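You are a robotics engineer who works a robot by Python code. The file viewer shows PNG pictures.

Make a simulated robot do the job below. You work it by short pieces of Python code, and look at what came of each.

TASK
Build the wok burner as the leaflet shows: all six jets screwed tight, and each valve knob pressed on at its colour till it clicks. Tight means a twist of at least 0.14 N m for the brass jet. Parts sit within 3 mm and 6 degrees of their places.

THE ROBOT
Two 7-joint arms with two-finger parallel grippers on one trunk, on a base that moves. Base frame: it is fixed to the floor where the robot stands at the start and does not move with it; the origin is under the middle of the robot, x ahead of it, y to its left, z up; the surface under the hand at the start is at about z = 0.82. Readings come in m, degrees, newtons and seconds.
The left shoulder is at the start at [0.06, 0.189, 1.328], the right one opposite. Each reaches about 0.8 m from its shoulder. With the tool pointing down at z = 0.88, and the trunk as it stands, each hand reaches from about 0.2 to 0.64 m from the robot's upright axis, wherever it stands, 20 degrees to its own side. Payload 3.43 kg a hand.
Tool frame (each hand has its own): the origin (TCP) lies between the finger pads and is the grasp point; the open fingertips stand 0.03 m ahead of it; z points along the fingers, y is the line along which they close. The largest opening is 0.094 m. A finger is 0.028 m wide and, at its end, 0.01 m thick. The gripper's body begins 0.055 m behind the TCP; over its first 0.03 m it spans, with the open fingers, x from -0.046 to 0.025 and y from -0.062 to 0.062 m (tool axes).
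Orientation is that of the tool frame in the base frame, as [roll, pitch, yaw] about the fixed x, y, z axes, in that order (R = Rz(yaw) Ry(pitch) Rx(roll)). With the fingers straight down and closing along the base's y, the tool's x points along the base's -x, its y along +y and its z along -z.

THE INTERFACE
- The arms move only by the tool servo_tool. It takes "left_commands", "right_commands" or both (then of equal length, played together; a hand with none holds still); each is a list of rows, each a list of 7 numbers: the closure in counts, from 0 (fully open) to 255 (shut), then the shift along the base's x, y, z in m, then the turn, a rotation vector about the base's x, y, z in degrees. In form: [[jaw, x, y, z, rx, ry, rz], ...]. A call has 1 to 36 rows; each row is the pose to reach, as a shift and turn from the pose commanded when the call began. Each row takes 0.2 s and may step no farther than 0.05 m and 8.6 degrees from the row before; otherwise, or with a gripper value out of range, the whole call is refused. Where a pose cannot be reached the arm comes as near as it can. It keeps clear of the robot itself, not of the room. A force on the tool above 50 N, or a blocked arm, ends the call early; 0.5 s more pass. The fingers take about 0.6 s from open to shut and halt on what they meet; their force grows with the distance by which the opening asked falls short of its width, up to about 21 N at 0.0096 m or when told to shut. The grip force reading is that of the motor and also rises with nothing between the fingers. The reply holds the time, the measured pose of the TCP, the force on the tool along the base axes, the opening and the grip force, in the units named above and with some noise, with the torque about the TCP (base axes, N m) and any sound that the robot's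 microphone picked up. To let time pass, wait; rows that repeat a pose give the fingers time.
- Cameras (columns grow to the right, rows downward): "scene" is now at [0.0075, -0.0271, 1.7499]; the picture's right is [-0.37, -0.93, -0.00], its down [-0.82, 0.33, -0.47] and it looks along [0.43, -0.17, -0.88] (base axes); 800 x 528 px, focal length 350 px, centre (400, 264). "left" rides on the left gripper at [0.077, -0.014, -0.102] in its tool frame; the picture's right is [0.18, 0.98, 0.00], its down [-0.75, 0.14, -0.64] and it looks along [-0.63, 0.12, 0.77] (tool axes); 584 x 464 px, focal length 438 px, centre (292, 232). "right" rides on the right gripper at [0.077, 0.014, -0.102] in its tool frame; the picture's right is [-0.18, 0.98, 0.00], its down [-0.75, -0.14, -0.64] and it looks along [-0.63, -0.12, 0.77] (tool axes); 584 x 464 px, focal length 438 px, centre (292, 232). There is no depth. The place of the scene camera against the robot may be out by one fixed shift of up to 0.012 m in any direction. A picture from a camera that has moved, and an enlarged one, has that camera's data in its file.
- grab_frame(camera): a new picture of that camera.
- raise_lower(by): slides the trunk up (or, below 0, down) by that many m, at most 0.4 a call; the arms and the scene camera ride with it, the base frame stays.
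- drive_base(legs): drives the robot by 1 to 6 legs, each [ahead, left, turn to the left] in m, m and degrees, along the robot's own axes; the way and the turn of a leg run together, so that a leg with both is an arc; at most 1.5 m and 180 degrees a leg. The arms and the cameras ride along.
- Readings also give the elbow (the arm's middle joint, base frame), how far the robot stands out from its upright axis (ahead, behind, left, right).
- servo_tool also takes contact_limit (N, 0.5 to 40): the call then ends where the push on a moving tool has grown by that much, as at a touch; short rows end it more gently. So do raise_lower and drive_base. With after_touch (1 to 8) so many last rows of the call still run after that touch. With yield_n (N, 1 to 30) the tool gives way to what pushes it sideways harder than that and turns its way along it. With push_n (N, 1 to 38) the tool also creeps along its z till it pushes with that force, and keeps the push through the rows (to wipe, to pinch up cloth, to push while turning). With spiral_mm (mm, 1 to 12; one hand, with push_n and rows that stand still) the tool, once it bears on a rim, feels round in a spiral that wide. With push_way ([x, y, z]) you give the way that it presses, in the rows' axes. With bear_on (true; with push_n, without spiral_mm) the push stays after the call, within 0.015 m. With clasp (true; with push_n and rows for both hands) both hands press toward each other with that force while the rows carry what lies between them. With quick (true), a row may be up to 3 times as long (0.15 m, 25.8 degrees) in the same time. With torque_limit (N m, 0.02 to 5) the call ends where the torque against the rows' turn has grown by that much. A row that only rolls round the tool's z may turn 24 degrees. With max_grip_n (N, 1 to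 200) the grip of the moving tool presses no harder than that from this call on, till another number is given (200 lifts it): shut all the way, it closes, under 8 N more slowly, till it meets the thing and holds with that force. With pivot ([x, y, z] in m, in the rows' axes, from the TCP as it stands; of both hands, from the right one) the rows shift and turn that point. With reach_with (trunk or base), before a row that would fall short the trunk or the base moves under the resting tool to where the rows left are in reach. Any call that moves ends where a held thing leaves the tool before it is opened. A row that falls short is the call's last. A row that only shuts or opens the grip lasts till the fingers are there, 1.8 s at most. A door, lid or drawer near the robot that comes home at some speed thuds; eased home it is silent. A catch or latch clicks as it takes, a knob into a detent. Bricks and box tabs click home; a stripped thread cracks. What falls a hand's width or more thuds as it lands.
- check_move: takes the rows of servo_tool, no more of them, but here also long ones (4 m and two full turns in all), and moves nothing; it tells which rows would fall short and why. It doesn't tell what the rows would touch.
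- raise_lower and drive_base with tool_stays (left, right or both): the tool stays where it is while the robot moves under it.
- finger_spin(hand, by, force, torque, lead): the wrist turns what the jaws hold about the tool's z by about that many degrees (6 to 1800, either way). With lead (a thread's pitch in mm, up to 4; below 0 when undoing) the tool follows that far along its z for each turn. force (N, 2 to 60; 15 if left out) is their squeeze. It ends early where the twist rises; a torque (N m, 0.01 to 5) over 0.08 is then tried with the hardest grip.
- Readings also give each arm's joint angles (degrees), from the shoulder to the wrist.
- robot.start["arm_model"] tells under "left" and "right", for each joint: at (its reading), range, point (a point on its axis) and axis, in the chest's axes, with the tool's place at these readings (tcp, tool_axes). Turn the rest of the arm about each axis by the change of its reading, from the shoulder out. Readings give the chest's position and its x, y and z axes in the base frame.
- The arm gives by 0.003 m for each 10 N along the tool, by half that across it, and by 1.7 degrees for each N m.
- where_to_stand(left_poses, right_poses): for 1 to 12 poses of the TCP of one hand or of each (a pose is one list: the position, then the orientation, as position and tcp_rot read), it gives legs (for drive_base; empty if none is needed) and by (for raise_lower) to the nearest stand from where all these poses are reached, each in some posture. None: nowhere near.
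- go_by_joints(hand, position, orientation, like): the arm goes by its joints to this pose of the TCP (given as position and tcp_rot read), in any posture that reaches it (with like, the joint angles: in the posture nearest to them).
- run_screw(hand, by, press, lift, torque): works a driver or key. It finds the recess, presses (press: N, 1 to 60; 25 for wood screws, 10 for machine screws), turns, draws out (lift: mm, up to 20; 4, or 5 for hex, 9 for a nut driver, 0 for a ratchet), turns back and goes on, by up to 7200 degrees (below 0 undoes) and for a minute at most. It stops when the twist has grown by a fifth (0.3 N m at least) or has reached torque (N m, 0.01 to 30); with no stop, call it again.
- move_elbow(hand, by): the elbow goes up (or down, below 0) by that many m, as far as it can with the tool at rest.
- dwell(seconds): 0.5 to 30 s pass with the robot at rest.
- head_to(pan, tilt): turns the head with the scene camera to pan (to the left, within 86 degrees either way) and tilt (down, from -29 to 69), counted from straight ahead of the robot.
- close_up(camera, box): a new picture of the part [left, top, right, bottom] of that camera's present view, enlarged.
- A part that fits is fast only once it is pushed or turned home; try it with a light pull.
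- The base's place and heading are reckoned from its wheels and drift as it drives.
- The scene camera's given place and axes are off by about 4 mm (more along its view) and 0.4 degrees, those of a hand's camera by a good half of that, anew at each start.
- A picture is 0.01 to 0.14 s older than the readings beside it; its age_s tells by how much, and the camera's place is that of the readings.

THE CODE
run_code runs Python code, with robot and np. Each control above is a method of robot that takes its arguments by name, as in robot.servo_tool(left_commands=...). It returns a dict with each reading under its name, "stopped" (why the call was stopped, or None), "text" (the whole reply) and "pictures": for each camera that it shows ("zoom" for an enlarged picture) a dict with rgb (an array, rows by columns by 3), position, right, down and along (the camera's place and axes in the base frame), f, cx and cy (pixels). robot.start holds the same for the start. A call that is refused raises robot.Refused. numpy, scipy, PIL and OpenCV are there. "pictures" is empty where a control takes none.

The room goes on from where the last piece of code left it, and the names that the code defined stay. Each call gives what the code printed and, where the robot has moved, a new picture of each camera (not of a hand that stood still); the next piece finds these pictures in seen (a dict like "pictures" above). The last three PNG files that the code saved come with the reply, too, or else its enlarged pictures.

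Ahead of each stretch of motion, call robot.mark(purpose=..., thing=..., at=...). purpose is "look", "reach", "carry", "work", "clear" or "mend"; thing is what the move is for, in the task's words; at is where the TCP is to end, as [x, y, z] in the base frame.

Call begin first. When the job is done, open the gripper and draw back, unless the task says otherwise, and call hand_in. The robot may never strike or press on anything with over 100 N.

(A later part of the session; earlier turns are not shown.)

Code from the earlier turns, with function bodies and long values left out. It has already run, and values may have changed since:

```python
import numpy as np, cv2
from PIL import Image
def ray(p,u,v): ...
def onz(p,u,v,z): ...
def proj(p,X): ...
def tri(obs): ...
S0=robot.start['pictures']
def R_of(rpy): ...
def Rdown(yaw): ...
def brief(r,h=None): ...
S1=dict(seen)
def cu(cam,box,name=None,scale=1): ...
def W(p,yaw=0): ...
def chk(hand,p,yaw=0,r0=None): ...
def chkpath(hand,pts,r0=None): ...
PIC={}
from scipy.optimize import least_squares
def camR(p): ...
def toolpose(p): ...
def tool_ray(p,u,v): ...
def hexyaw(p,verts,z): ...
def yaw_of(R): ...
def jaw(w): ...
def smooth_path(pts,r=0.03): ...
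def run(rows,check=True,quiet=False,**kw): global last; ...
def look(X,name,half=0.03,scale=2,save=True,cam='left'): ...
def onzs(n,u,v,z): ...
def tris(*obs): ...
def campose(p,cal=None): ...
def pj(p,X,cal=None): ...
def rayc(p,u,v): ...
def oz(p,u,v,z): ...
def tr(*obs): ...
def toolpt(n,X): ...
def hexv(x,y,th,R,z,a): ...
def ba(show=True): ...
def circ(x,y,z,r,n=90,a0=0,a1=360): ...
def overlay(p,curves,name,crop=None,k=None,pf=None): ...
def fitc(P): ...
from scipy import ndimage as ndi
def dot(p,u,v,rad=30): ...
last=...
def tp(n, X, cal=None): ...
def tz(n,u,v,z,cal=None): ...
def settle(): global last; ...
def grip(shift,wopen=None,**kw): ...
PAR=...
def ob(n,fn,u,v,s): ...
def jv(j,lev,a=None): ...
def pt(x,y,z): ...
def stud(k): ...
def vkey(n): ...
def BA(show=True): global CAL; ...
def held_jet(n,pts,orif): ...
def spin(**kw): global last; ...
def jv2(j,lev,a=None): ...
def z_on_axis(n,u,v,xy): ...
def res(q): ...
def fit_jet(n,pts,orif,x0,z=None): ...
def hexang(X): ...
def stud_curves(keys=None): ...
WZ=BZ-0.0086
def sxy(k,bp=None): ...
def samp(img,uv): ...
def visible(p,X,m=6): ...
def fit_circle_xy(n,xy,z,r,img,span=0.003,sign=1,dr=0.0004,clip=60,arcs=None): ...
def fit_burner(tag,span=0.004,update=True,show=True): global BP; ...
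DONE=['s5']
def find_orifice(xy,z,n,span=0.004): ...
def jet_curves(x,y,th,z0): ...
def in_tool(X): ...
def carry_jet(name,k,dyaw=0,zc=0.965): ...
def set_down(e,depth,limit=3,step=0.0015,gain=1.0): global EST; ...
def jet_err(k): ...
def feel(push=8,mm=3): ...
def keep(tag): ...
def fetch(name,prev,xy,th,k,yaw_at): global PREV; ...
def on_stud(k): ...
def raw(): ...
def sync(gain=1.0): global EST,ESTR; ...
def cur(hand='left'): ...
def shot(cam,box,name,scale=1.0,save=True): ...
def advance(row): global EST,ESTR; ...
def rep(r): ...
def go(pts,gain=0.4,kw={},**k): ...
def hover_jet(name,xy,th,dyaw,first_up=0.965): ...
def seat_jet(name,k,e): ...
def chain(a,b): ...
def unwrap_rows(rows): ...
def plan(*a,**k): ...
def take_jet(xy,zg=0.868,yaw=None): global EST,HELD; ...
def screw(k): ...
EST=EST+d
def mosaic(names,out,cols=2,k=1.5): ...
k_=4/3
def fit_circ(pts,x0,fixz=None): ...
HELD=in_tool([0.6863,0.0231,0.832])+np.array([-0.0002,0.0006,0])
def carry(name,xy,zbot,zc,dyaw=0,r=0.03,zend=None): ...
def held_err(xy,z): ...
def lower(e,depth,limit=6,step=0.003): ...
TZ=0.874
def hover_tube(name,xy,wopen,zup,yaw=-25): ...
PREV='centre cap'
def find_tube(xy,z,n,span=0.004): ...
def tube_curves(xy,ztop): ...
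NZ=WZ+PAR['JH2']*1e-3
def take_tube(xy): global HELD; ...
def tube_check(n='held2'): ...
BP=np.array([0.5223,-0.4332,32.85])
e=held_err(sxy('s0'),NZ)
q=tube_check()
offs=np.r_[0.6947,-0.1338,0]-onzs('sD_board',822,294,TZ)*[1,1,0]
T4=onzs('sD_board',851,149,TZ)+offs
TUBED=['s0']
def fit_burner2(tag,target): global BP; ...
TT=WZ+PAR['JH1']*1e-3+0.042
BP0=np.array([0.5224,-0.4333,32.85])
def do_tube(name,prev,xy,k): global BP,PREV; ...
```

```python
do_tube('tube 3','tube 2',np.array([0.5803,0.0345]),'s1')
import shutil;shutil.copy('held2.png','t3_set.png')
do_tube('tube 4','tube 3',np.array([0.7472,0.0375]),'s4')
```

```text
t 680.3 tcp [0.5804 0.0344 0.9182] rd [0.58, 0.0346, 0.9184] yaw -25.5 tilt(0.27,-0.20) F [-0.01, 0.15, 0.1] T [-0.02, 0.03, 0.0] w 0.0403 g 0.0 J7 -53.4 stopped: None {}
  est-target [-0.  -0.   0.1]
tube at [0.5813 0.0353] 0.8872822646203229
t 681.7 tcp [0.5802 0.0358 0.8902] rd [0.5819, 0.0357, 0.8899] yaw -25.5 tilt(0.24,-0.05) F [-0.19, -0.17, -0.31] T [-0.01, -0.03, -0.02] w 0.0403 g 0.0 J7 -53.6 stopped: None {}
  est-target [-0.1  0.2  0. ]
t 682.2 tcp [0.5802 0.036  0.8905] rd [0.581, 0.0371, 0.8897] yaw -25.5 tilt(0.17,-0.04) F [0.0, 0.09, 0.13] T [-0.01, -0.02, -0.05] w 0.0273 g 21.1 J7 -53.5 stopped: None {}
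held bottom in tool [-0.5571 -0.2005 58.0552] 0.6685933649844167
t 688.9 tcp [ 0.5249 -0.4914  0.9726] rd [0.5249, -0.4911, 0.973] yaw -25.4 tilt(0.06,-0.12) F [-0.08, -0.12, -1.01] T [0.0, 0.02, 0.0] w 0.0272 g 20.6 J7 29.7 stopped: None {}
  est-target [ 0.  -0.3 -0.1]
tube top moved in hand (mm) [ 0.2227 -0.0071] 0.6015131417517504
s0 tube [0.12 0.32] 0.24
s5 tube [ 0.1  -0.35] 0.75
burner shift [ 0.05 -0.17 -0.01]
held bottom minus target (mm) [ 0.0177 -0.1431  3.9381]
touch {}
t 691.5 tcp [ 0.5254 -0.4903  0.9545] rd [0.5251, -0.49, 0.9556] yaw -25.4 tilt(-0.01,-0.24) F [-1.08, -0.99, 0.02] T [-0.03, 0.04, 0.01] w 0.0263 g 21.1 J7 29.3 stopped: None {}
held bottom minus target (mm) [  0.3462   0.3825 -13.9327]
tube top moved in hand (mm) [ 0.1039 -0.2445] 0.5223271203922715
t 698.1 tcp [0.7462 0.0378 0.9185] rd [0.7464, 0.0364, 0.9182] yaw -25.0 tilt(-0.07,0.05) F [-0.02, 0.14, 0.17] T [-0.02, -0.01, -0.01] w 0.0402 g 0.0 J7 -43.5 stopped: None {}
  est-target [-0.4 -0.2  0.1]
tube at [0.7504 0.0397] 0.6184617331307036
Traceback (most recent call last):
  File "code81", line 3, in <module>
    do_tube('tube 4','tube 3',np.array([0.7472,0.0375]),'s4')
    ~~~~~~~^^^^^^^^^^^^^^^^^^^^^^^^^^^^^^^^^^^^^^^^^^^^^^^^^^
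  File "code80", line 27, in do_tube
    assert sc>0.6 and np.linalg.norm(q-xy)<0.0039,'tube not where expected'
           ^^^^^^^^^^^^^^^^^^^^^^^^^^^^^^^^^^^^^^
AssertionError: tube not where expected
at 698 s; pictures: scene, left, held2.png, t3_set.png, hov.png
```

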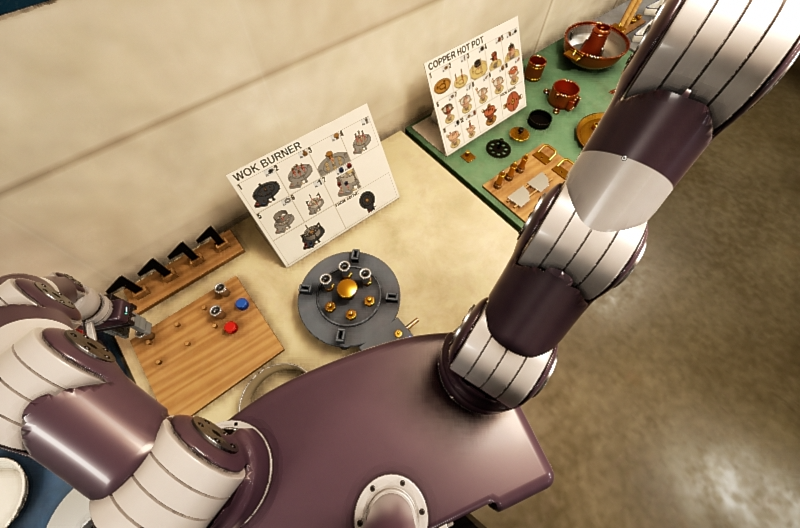

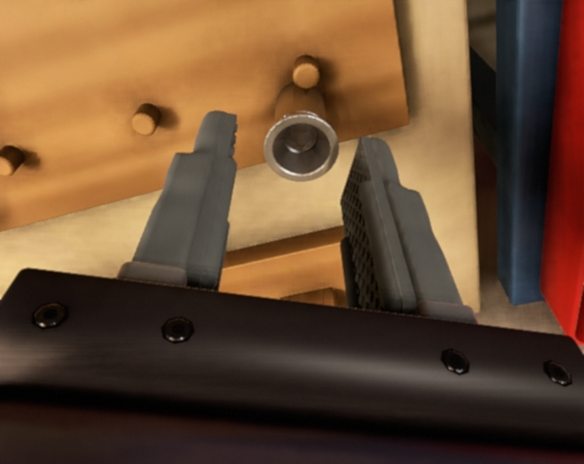

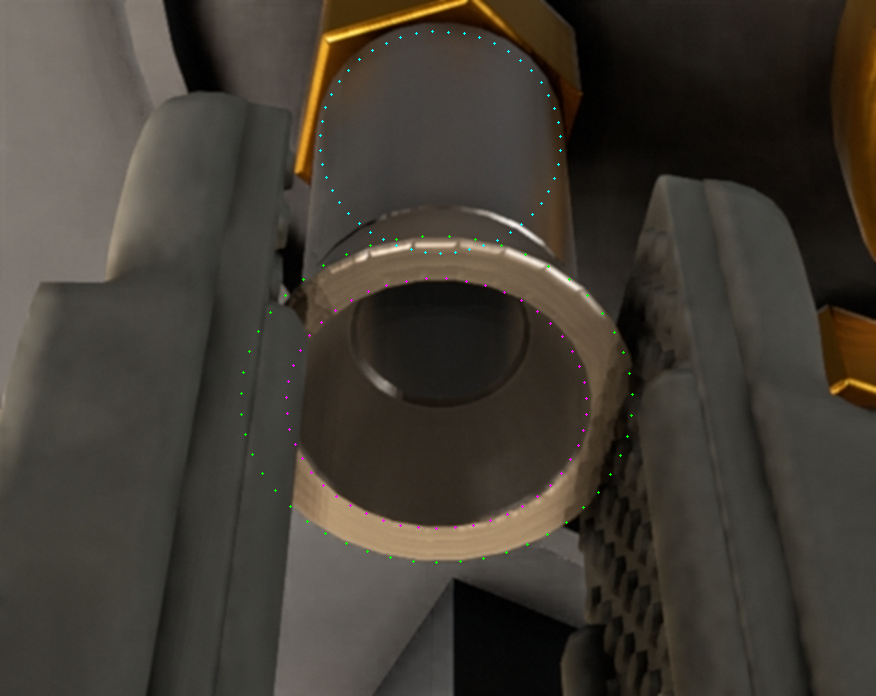

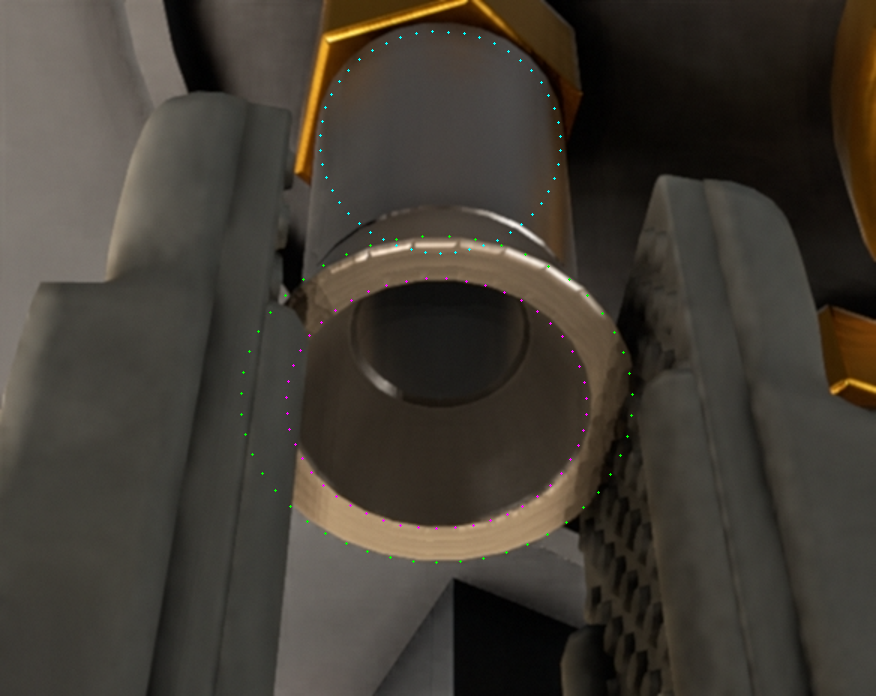

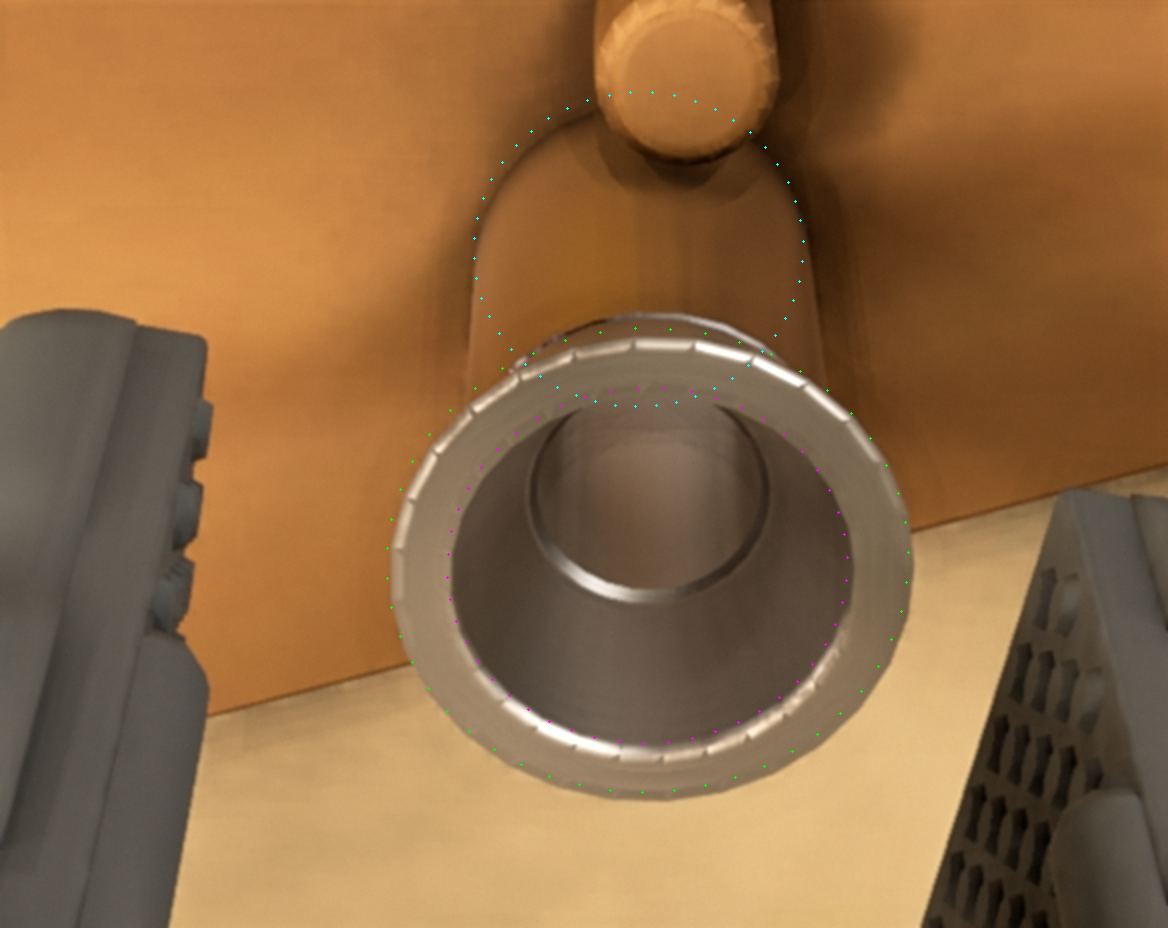

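```python
def finish_tube(name,q,k):
    global BP
    take_tube(q);BP=BP0.copy()
    carry(name,sxy(k),NZ+0.004,1.007,zend=0.018)
    tube_check();fit_burner2('b',k);e=held_err(sxy(k),NZ)
    assert np.linalg.norm(e[:2])<0.003
    lower(e*[0.8,0.8,1],0.017,limit=4);e=held_err(sxy(k),NZ)
    q=tube_check();overlay('held2',tube_curves(q,EST[2]-HELD[2]+TZ-0.832),'held2.png',k=1.5)
    assert e[2]<-0.012,'tube not down'
    TUBED.append(k);DONE.remove(k)
keep('Ht5')
finish_tube('tube 4',np.array([0.7508,0.0398]),'s4')
```

```text
t 699.5 tcp [0.7514 0.0394 0.8901] rd [0.7505, 0.0406, 0.8894] yaw -24.9 tilt(-0.05,0.08) F [-0.28, -0.38, 0.24] T [0.01, 0.01, -0.02] w 0.0402 g 0.1 J7 -43.6 stopped: None {}
  est-target [ 0.1  0.1 -0.1]
t 700.0 tcp [0.751  0.0391 0.8902] rd [0.75, 0.0403, 0.8894] yaw -24.9 tilt(-0.12,0.09) F [0.16, -0.06, 0.13] T [0.01, 0.04, 0.01] w 0.0282 g 21.2 J7 -43.5 stopped: None {}
held bottom in tool [ 0.4675 -0.0743 57.8737] 0.36081172061644345
t 705.7 tcp [ 0.5205 -0.3773  0.9733] rd [0.52, -0.378, 0.9737] yaw -25.1 tilt(-0.07,0.17) F [-0.3, 0.05, -0.59] T [-0.02, -0.03, 0.01] w 0.0282 g 20.9 J7 20.1 stopped: None {}
  est-target [ 0.1 -0.8  0.3]
tube top moved in hand (mm) [ 0.2346 -0.1482] 0.6870526348118995
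s2 jet [-0.42  1.39] 1.0
s3 jet [-0.42  1.6 ] 1.0
s5 tube [-0.54  1.19] 0.53
s1 tube [-1.24  2.1 ] 0.72
burner shift [-0.42  1.45 -0.04]
held bottom minus target (mm) [ 0.4709 -2.1534  4.2948]
touch {}
t 708.4 tcp [ 0.5197 -0.3757  0.955 ] rd [0.5203, -0.375, 0.9547] yaw -25.0 tilt(-0.25,0.02) F [-0.63, 0.19, -0.87] T [0.03, 0.05, -0.01] w 0.0282 g 21.2 J7 19.7 stopped: None {}
held bottom minus target (mm) [  0.1633  -1.0625 -13.9539]
tube top moved in hand (mm) [ 0.2503 -0.1736] 0.7068118980051714
at 708 s; pictures: scene, left, held.png, held2.png
```

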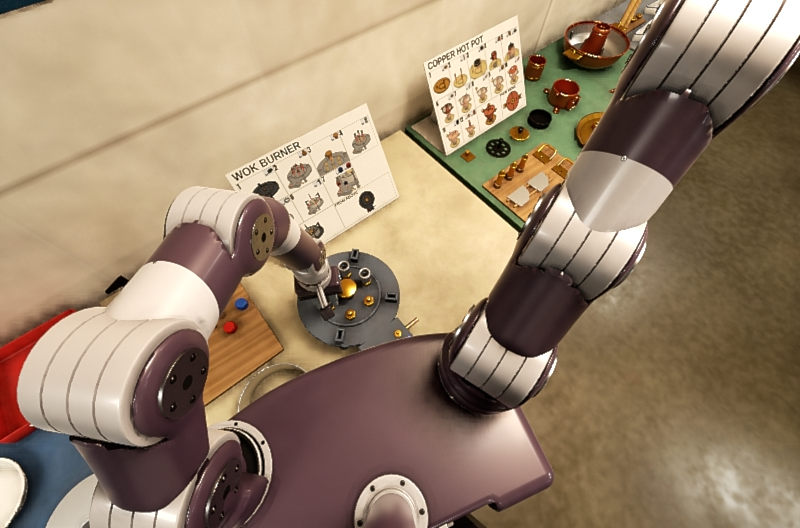

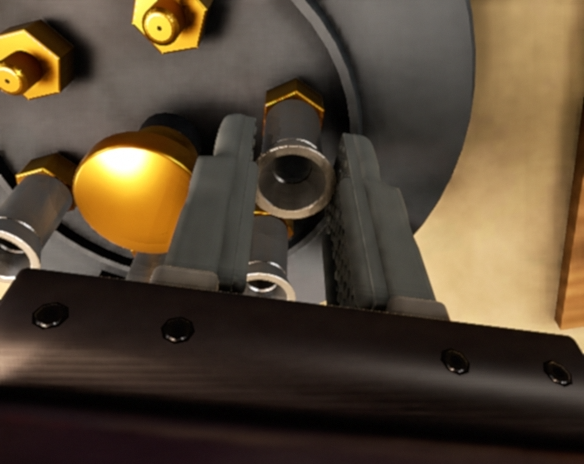

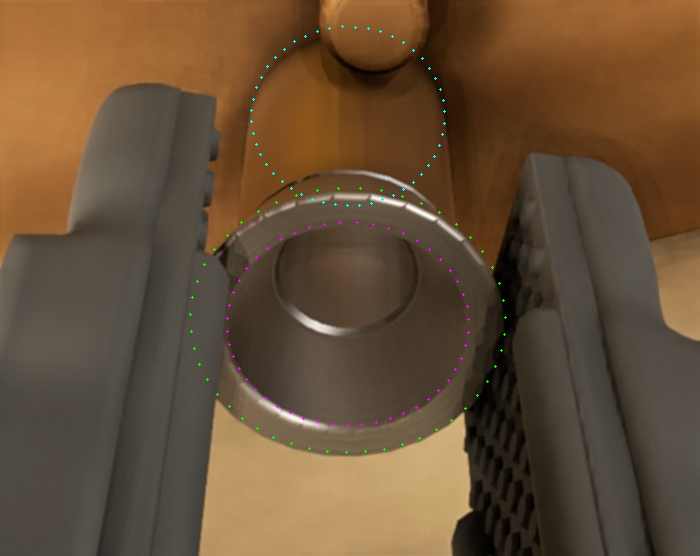

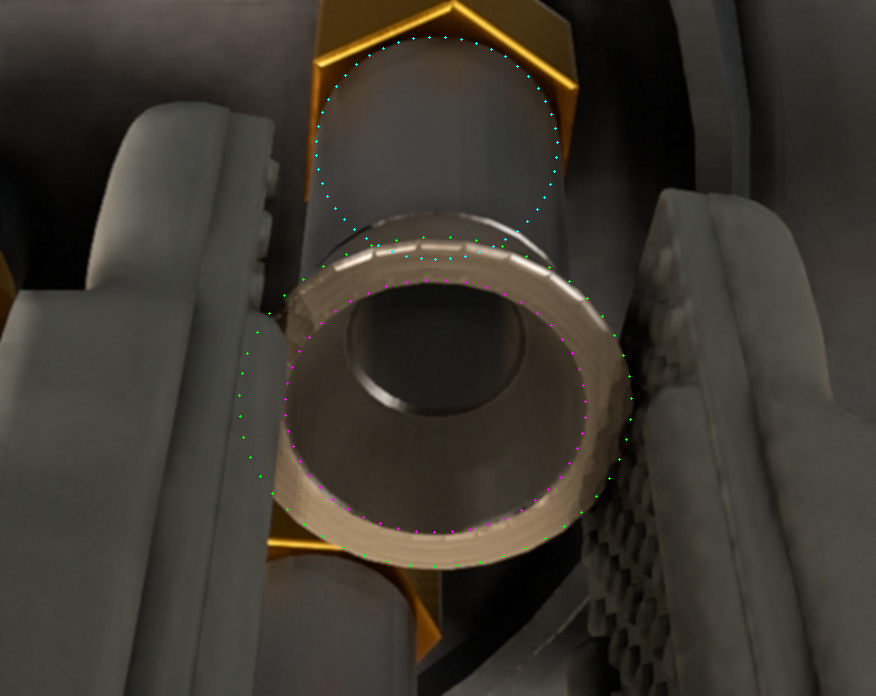

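```python
def do_tube(name,prev,xy,k):
    global PREV
    PREV=prev
    q,sc=hover_tube(name,xy,0.04,0.995);keep('Ht'+name[-1])
    assert sc>0.6 and np.linalg.norm(q-xy)<0.0039,'tube not where expected'
    finish_tube(name,q,k)
do_tube('tube 5','tube 4',np.array([0.6947,-0.1338]),'s2');keep('Bt5')
shutil.copy('held2.png','t5_set.png')
do_tube('tube 6','tube 5',T4[:2],'s3');keep('Bt6')
```

```text
t 713.7 tcp [ 0.6937 -0.1336  0.9183] rd [0.6932, -0.1319, 0.9176] yaw -25.1 tilt(0.06,-0.07) F [-0.17, -0.03, 0.14] T [-0.02, 0.0, -0.01] w 0.0399 g 0.0 J7 -24.1 stopped: None {}
  est-target [-0.5  0.4 -0. ]
tube at [ 0.695  -0.1334] 0.9199689236797599
t 715.1 tcp [ 0.695  -0.1337  0.8903] rd [0.6951, -0.1335, 0.8902] yaw -25.1 tilt(0.05,-0.15) F [-0.2, 0.21, 0.03] T [-0.02, -0.02, -0.03] w 0.0399 g 0.0 J7 -24.0 stopped: None {}
  est-target [ 0.  -0.1  0.1]
t 715.6 tcp [ 0.6956 -0.1338  0.8913] rd [0.6951, -0.133, 0.8899] yaw -25.2 tilt(0.02,-0.13) F [0.13, 0.25, 0.91] T [0.0, 0.01, -0.01] w 0.0275 g 20.7 J7 -23.8 stopped: None {}
held bottom in tool [ 0.6007 -0.1756 58.2471] 0.6908898308314646
t 720.8 tcp [ 0.4732 -0.465   0.9736] rd [0.4738, -0.4643, 0.9725] yaw -25.1 tilt(-0.08,-0.02) F [0.03, -0.36, -1.06] T [-0.02, 0.02, -0.02] w 0.0275 g 21.4 J7 33.9 stopped: None {}
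  est-target [-0.4  0.  -0. ]
tube top moved in hand (mm) [ 0.0429 -0.0185] 0.6128086744069511
s3 jet [-0.53  0.13] 0.98
s1 tube [-0.45 -0.1 ] 0.61
s4 tube [ 0.08 -0.1 ] 0.91
burner shift [-0.45  0.07 -0.02]
held bottom minus target (mm) [ 0.0465 -0.0664  3.9559]
touch {}
t 723.5 tcp [ 0.4755 -0.4654  0.956 ] rd [0.4751, -0.4631, 0.9559] yaw -25.1 tilt(-0.02,-0.20) F [-0.76, -0.62, -0.57] T [-0.02, 0.04, -0.01] w 0.0263 g 21.2 J7 33.5 stopped: None {}
held bottom minus target (mm) [  1.283    0.18   -13.1902]
tube top moved in hand (mm) [ 0.3669 -0.301 ] 0.595302747833244
t 729.0 tcp [ 0.7478 -0.1684  0.9176] rd [0.7484, -0.1688, 0.9175] yaw -25.0 tilt(0.17,0.34) F [0.4, 0.15, 0.08] T [-0.04, -0.02, 0.0] w 0.0403 g 0.0 J7 -19.0 stopped: None {}
  est-target [-0.1  0.5 -0.2]
tube at [ 0.7475 -0.1693] 0.783979467008113
t 730.3 tcp [ 0.7479 -0.171   0.8917] rd [0.7474, -0.1684, 0.8905] yaw -25.0 tilt(0.20,0.30) F [0.28, -0.06, -0.2] T [-0.01, 0.02, -0.01] w 0.0403 g 0.1 J7 -18.9 stopped: None {}
  est-target [ 0.  -0.2  0.4]
t 730.9 tcp [ 0.7477 -0.1694  0.8911] rd [0.7473, -0.1687, 0.8907] yaw -24.5 tilt(0.12,0.39) F [-0.27, -0.37, 0.25] T [-0.05, -0.02, -0.03] w 0.0272 g 20.8 J7 -18.4 stopped: None {}
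held bottom in tool [ 0.0727 -0.3716 58.5792] 0.4901597664035287
t 735.7 tcp [ 0.4716 -0.408   0.972 ] rd [0.4702, -0.4064, 0.9729] yaw -24.6 tilt(-0.18,-0.13) F [0.23, 0.28, -0.88] T [0.01, -0.01, 0.0] w 0.0264 g 20.7 J7 29.5 stopped: None {}
  est-target [-0.1 -0.2 -0.4]
tube top moved in hand (mm) [ 0.509  -0.1851] 0.5826634808223308
s4 tube [-0.38  0.26] 0.28
s2 tube [-1.08  0.73] 0.99
burner shift [-0.53  0.35 -0.03]
held bottom minus target (mm) [ 0.3239 -0.6758  3.5843]
touch {}
t 738.4 tcp [ 0.4705 -0.4057  0.9579] rd [0.4699, -0.406, 0.9567] yaw -24.5 tilt(-0.17,-0.21) F [-1.04, -0.63, -0.87] T [0.01, 0.07, -0.01] w 0.0264 g 21.6 J7 28.8 stopped: None {}
held bottom minus target (mm) [ -0.6285   0.1614 -12.2156]
tube top moved in hand (mm) [ 0.565  -0.2246] 0.5913856796355711
at 738 s; pictures: scene, left, hov.png, held.png, held2.png
```

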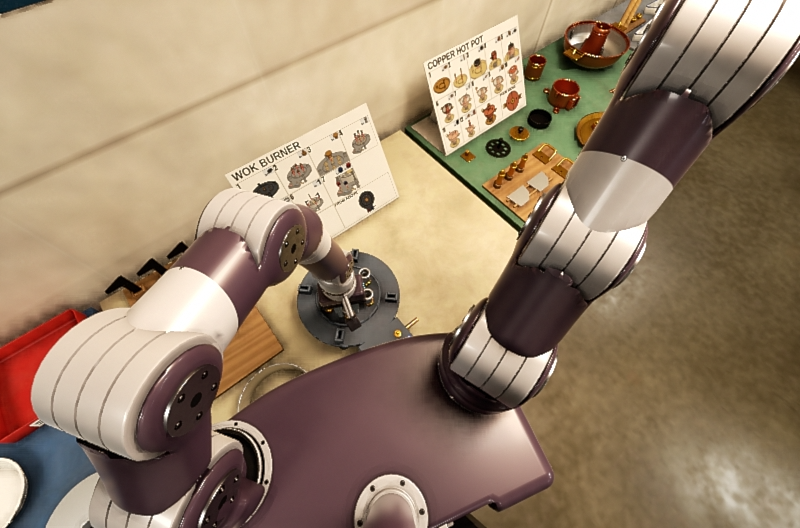

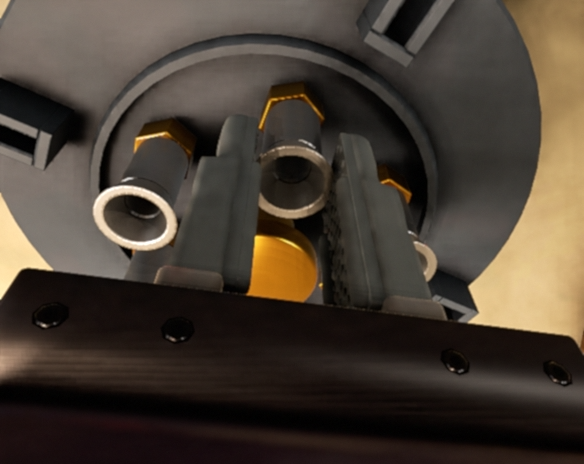

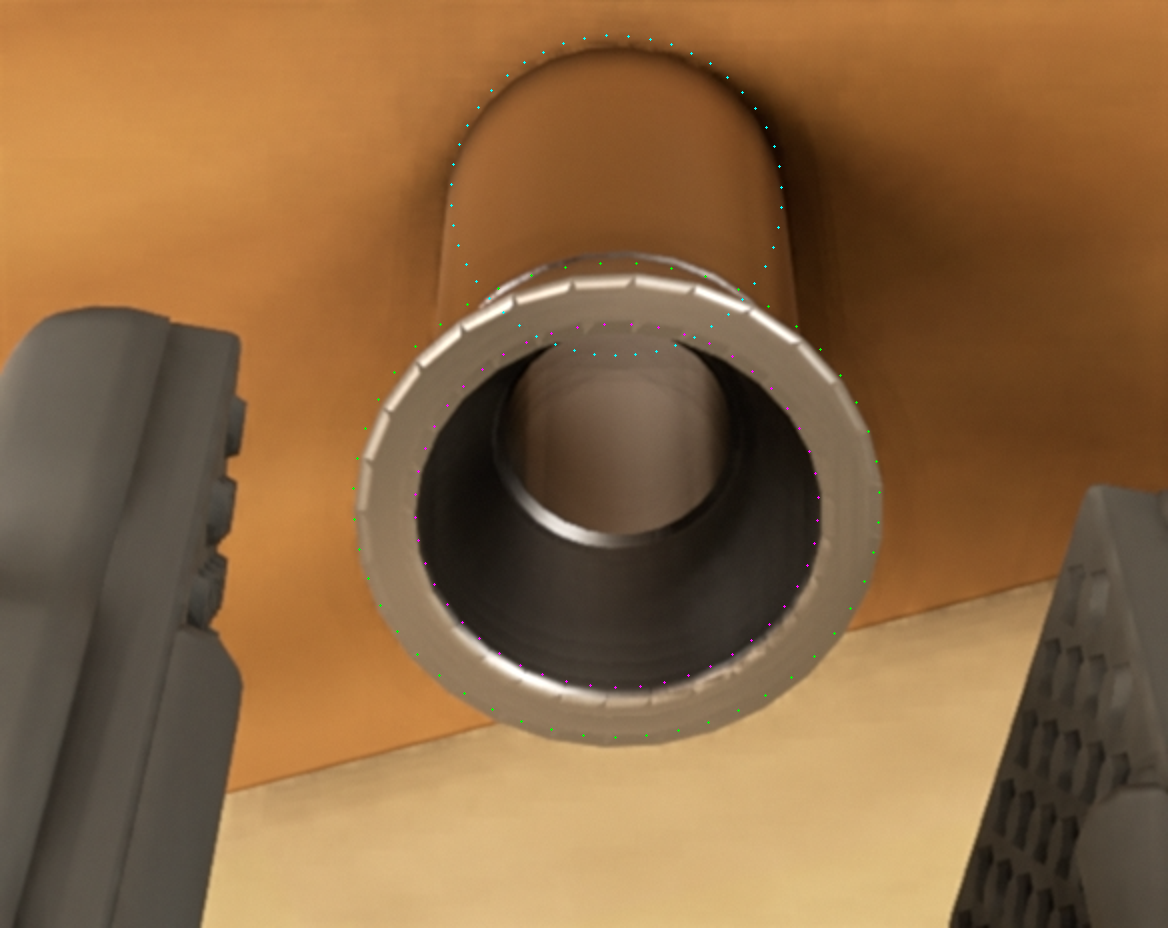

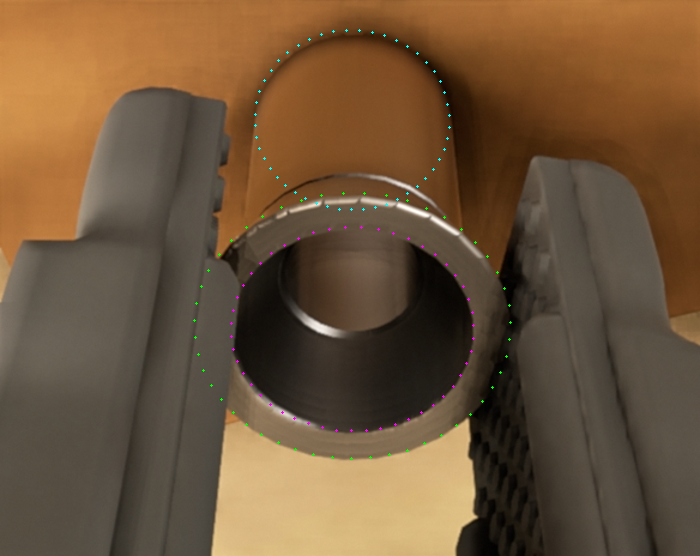

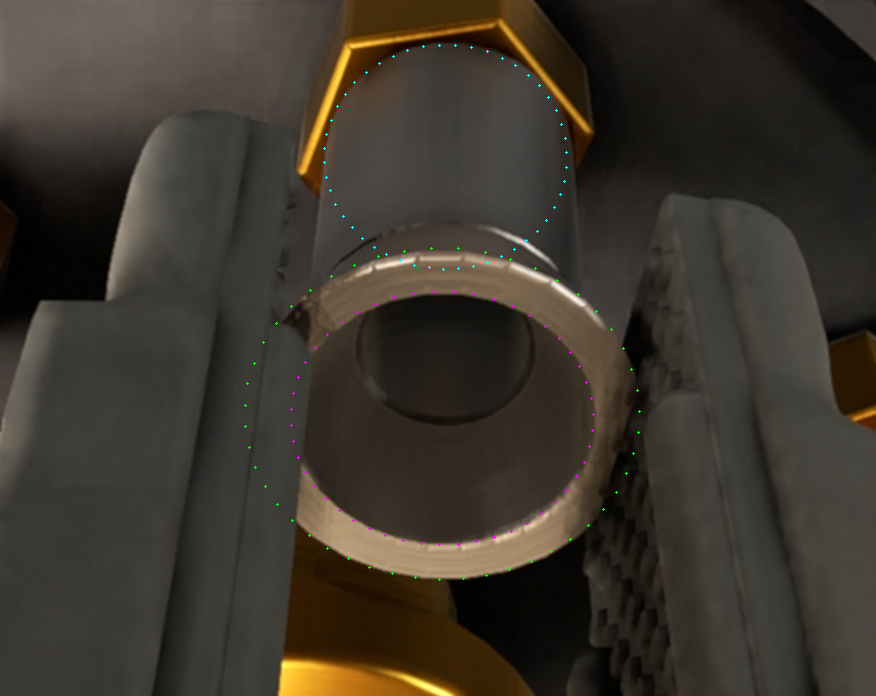

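```python
PIC['S0r']=dict(S0['right'],scale=2,cam='right');PIC['S0s']=dict(S0['scene'],scale=1,cam='scene');PIC['S0l']=dict(S0['left'],scale=2,cam='left0')
Image.fromarray(PIC['ringA']['rgb']).resize((1168,928),Image.BICUBIC).save('m1.png')
Image.fromarray(S0['right']['rgb']).resize((1168,928),Image.BICUBIC).save('m2.png')
Image.fromarray(S1['scene']['rgb']).crop((345,240,435,330)).resize((1080,1080),Image.BICUBIC).save('m3.png')
```

```text
at 738 s; pictures: m1.png, m2.png, m3.png
```

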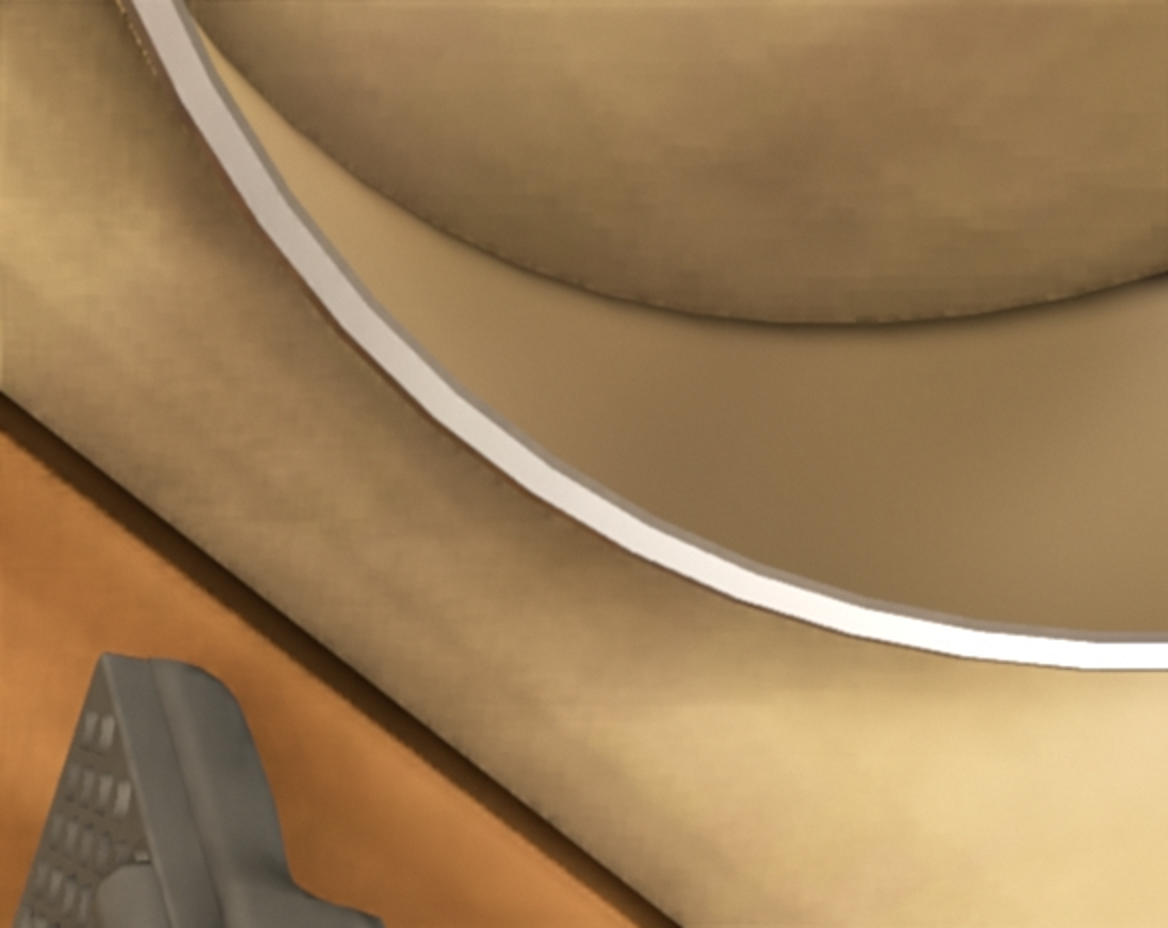

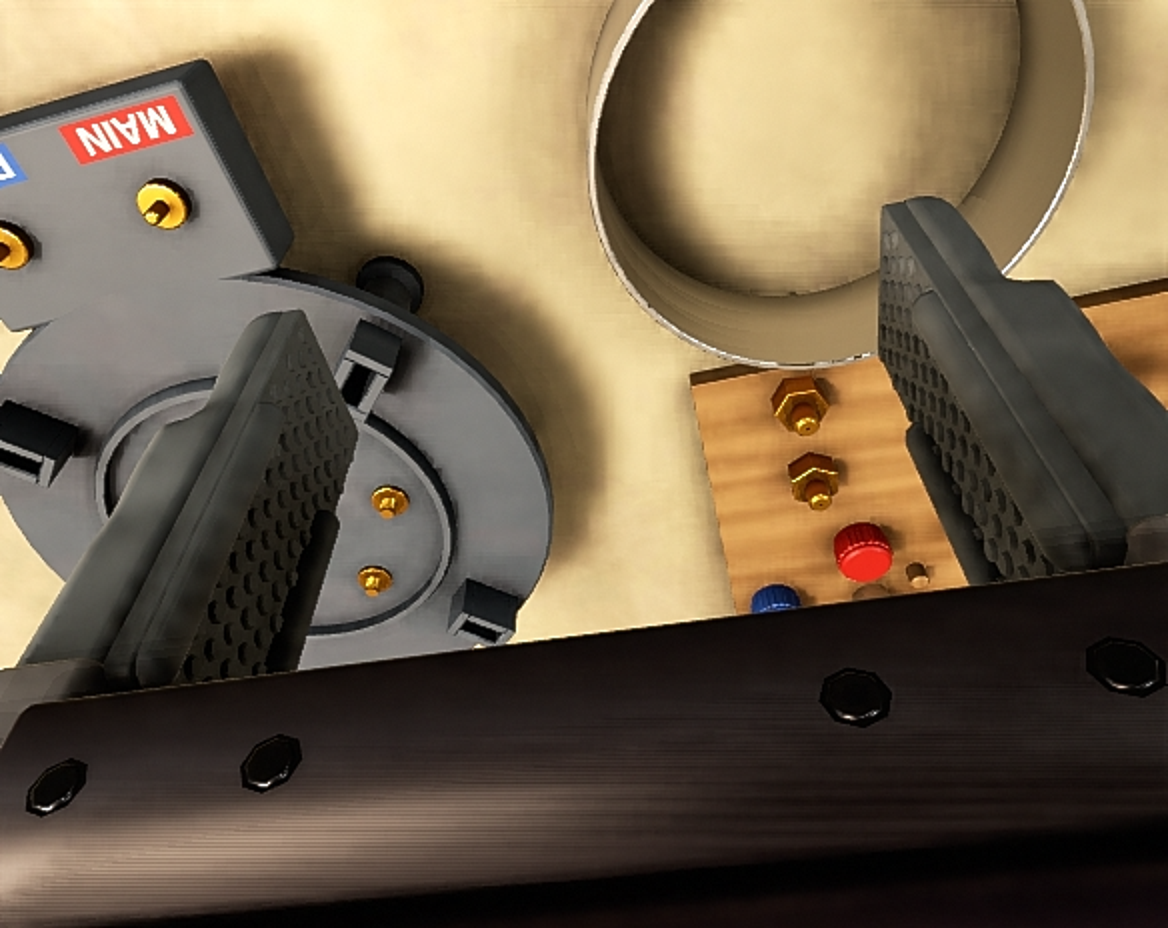

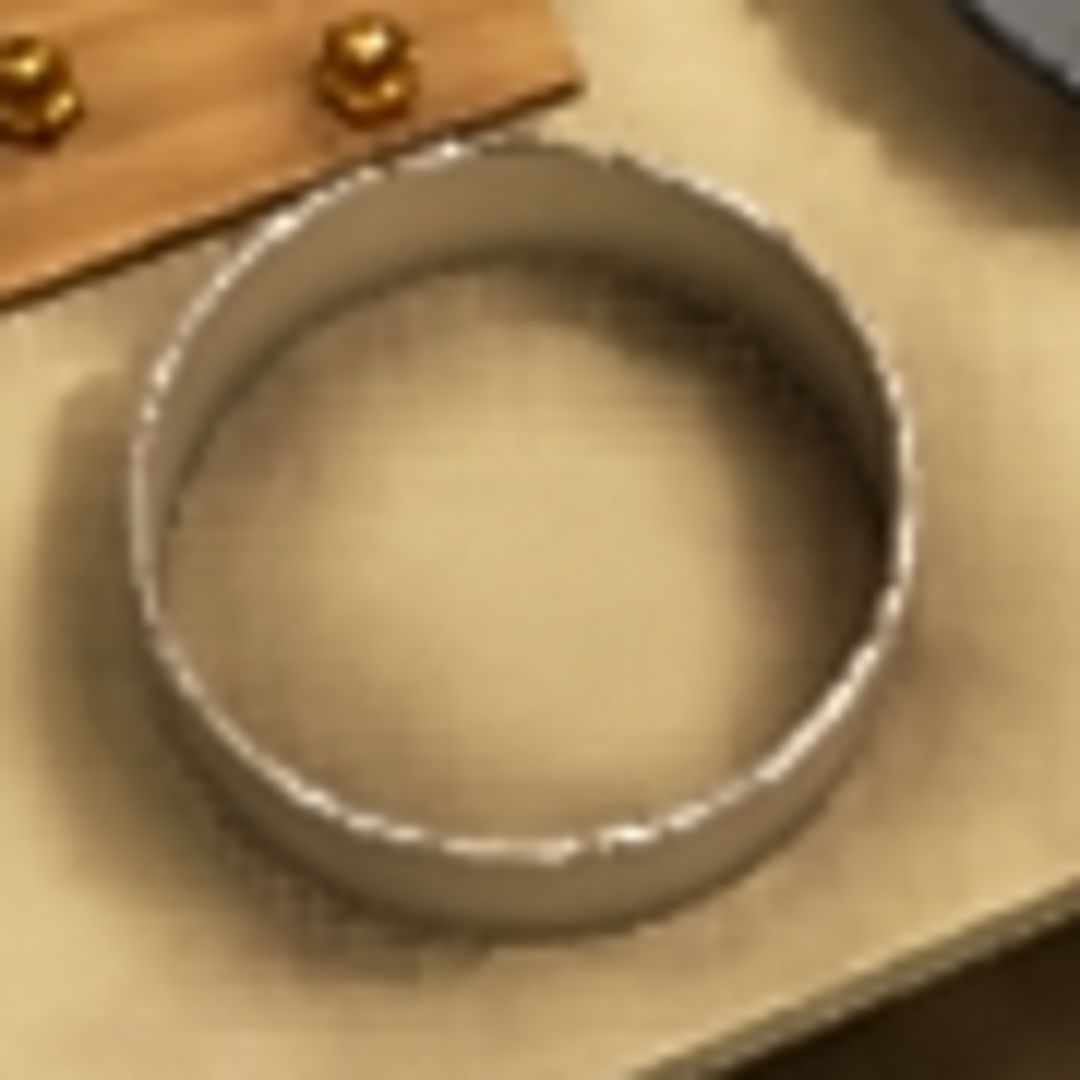

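```python
def ringfit(top,bot,f,x0,th=0.0):
    def res(q): return [np.linalg.norm(f(u,v,q[2])[:2]-q[:2])-q[3]-th for u,v in top]+[np.linalg.norm(f(u,v,0.82)[:2]-q[:2])-q[3] for u,v in bot]
    s=least_squares(res,x0,x_scale=1e-3);return s.x,np.round(s.fun*1e3,1)
top_o=[(131,0),(180,98),(252,212),(335,322),(430,413),(530,491),(630,550),(740,601),(850,635),(965,659),(1085,670),(1168,670)]
top_i=[(183,0),(230,92),(292,195),(370,297),(455,385),(555,462),(655,520),(755,562),(870,600),(985,622),(1100,634)]
bot=[(300,133),(380,192),(500,257),(650,306),(800,325),(950,318),(1100,290),(1168,271)]
x,e_=ringfit(top_i,bot,lambda u,v,z:oz('ringA',u,v,z),[0.40,-0.157,0.875,0.08]);print('left',x,e_)
print('outer',np.round([np.linalg.norm(oz('ringA',u,v,x[2])[:2]-x[:2]) for u,v in top_o],4))
x2,e_=ringfit([(655,0),(605,100),(597,190),(640,295),(720,350),(820,362),(1010,265),(1070,160),(1086,70),(1073,0)],[(1019,40),(1005,125),(960,205),(880,271),(790,296),(700,283),(640,240),(603,170)],lambda u,v,z:onz(S0['right'],u/2,v/2,z),[0.40,-0.15,0.875,0.08]);print('right',x2,e_)
```

```text
left [ 0.3959 -0.1613  0.879   0.0865] [-0.1 -0.1  0.   0.1  0.2  0.1  0.  -0.1 -0.  -0.1  0.   0.1 -0.1 -0.1 -0.   0.   0.   0.   0. ]
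outer [0.0889 0.0889 0.0888 0.089  0.0889 0.0889 0.0889 0.0891 0.0891 0.0893 0.0893 0.0892]
right [ 0.397  -0.1567  0.8784  0.0876] [ 0.2  0.  -0.   0.1 -0.3 -0.3  0.5 -0.5  0.3  0.7 -0.8 -0.5  0.1  0.7 -0.2  0.3  0.2 -0.4]
at 738 s; pictures: none, as the robot has not moved
```

```python
for u,v in [(425,243),(318,248),(180,430),(0,640)]:
    o,d=tool_ray(PIC['fA_1'],u,v);print('finger back',(o+d*(0.012-o[0])/d[0]-[0,-0.047,0])*1e3)
RC0=np.array([0.396,-0.1613]);RI,RO,RH=0.0865,0.089,0.059;AZ=2.85
ua=np.array([np.cos(np.radians(AZ)),np.sin(np.radians(AZ))]);G=RC0+ua*0.0873
robot.mark(purpose='clear',thing='tube 6',at=[*EST[:2],0.995])
run([[jaw(0.04),0,0,0,0,0,0]],check=False,quiet=True)
robot.mark(purpose='reach',thing='wind ring',at=[*G,0.869])
go([(*EST[:2],0.995),(*G,0.985),(*G,0.93)],yaw=AZ-90,w=0.022,r=0.035,rot_span=(0.12,0.88),jaw_span=(0.3,0.8))
print(last['left_joint angles']);keep('Hr')
overlay('Hr',[circ(*RC0,0.879,RI,150),circ(*RC0,0.879,RO,150),circ(*RC0,0.82,RI,150)],'hov.png',k=2.5)
shot('scene',[290,240,420,350],'sF_b',1.5);
```

```text
finger back [12.     -9.3341  6.2444]
finger back [ 12.     -14.7042   3.6972]
finger back [ 12.     -14.2588 -16.2338]
finger back [ 12.     -14.6712 -33.7832]
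t 742.7 tcp [ 0.4816 -0.1571  0.9286] rd [0.4826, -0.1572, 0.9285] yaw -87.5 tilt(-0.05,0.05) F [-0.15, 0.28, 0.01] T [0.03, 0.0, 0.0] w 0.0217 g 0.0 J7 -79.3 stopped: None {}
  est-target [-0.4 -0.1 -0.6]
[6.1, 20.5, 77.0, 88.4, 1.1, -6.1, -79.3]
at 743 s; pictures: scene, left, hov.png, sF_b.png
```

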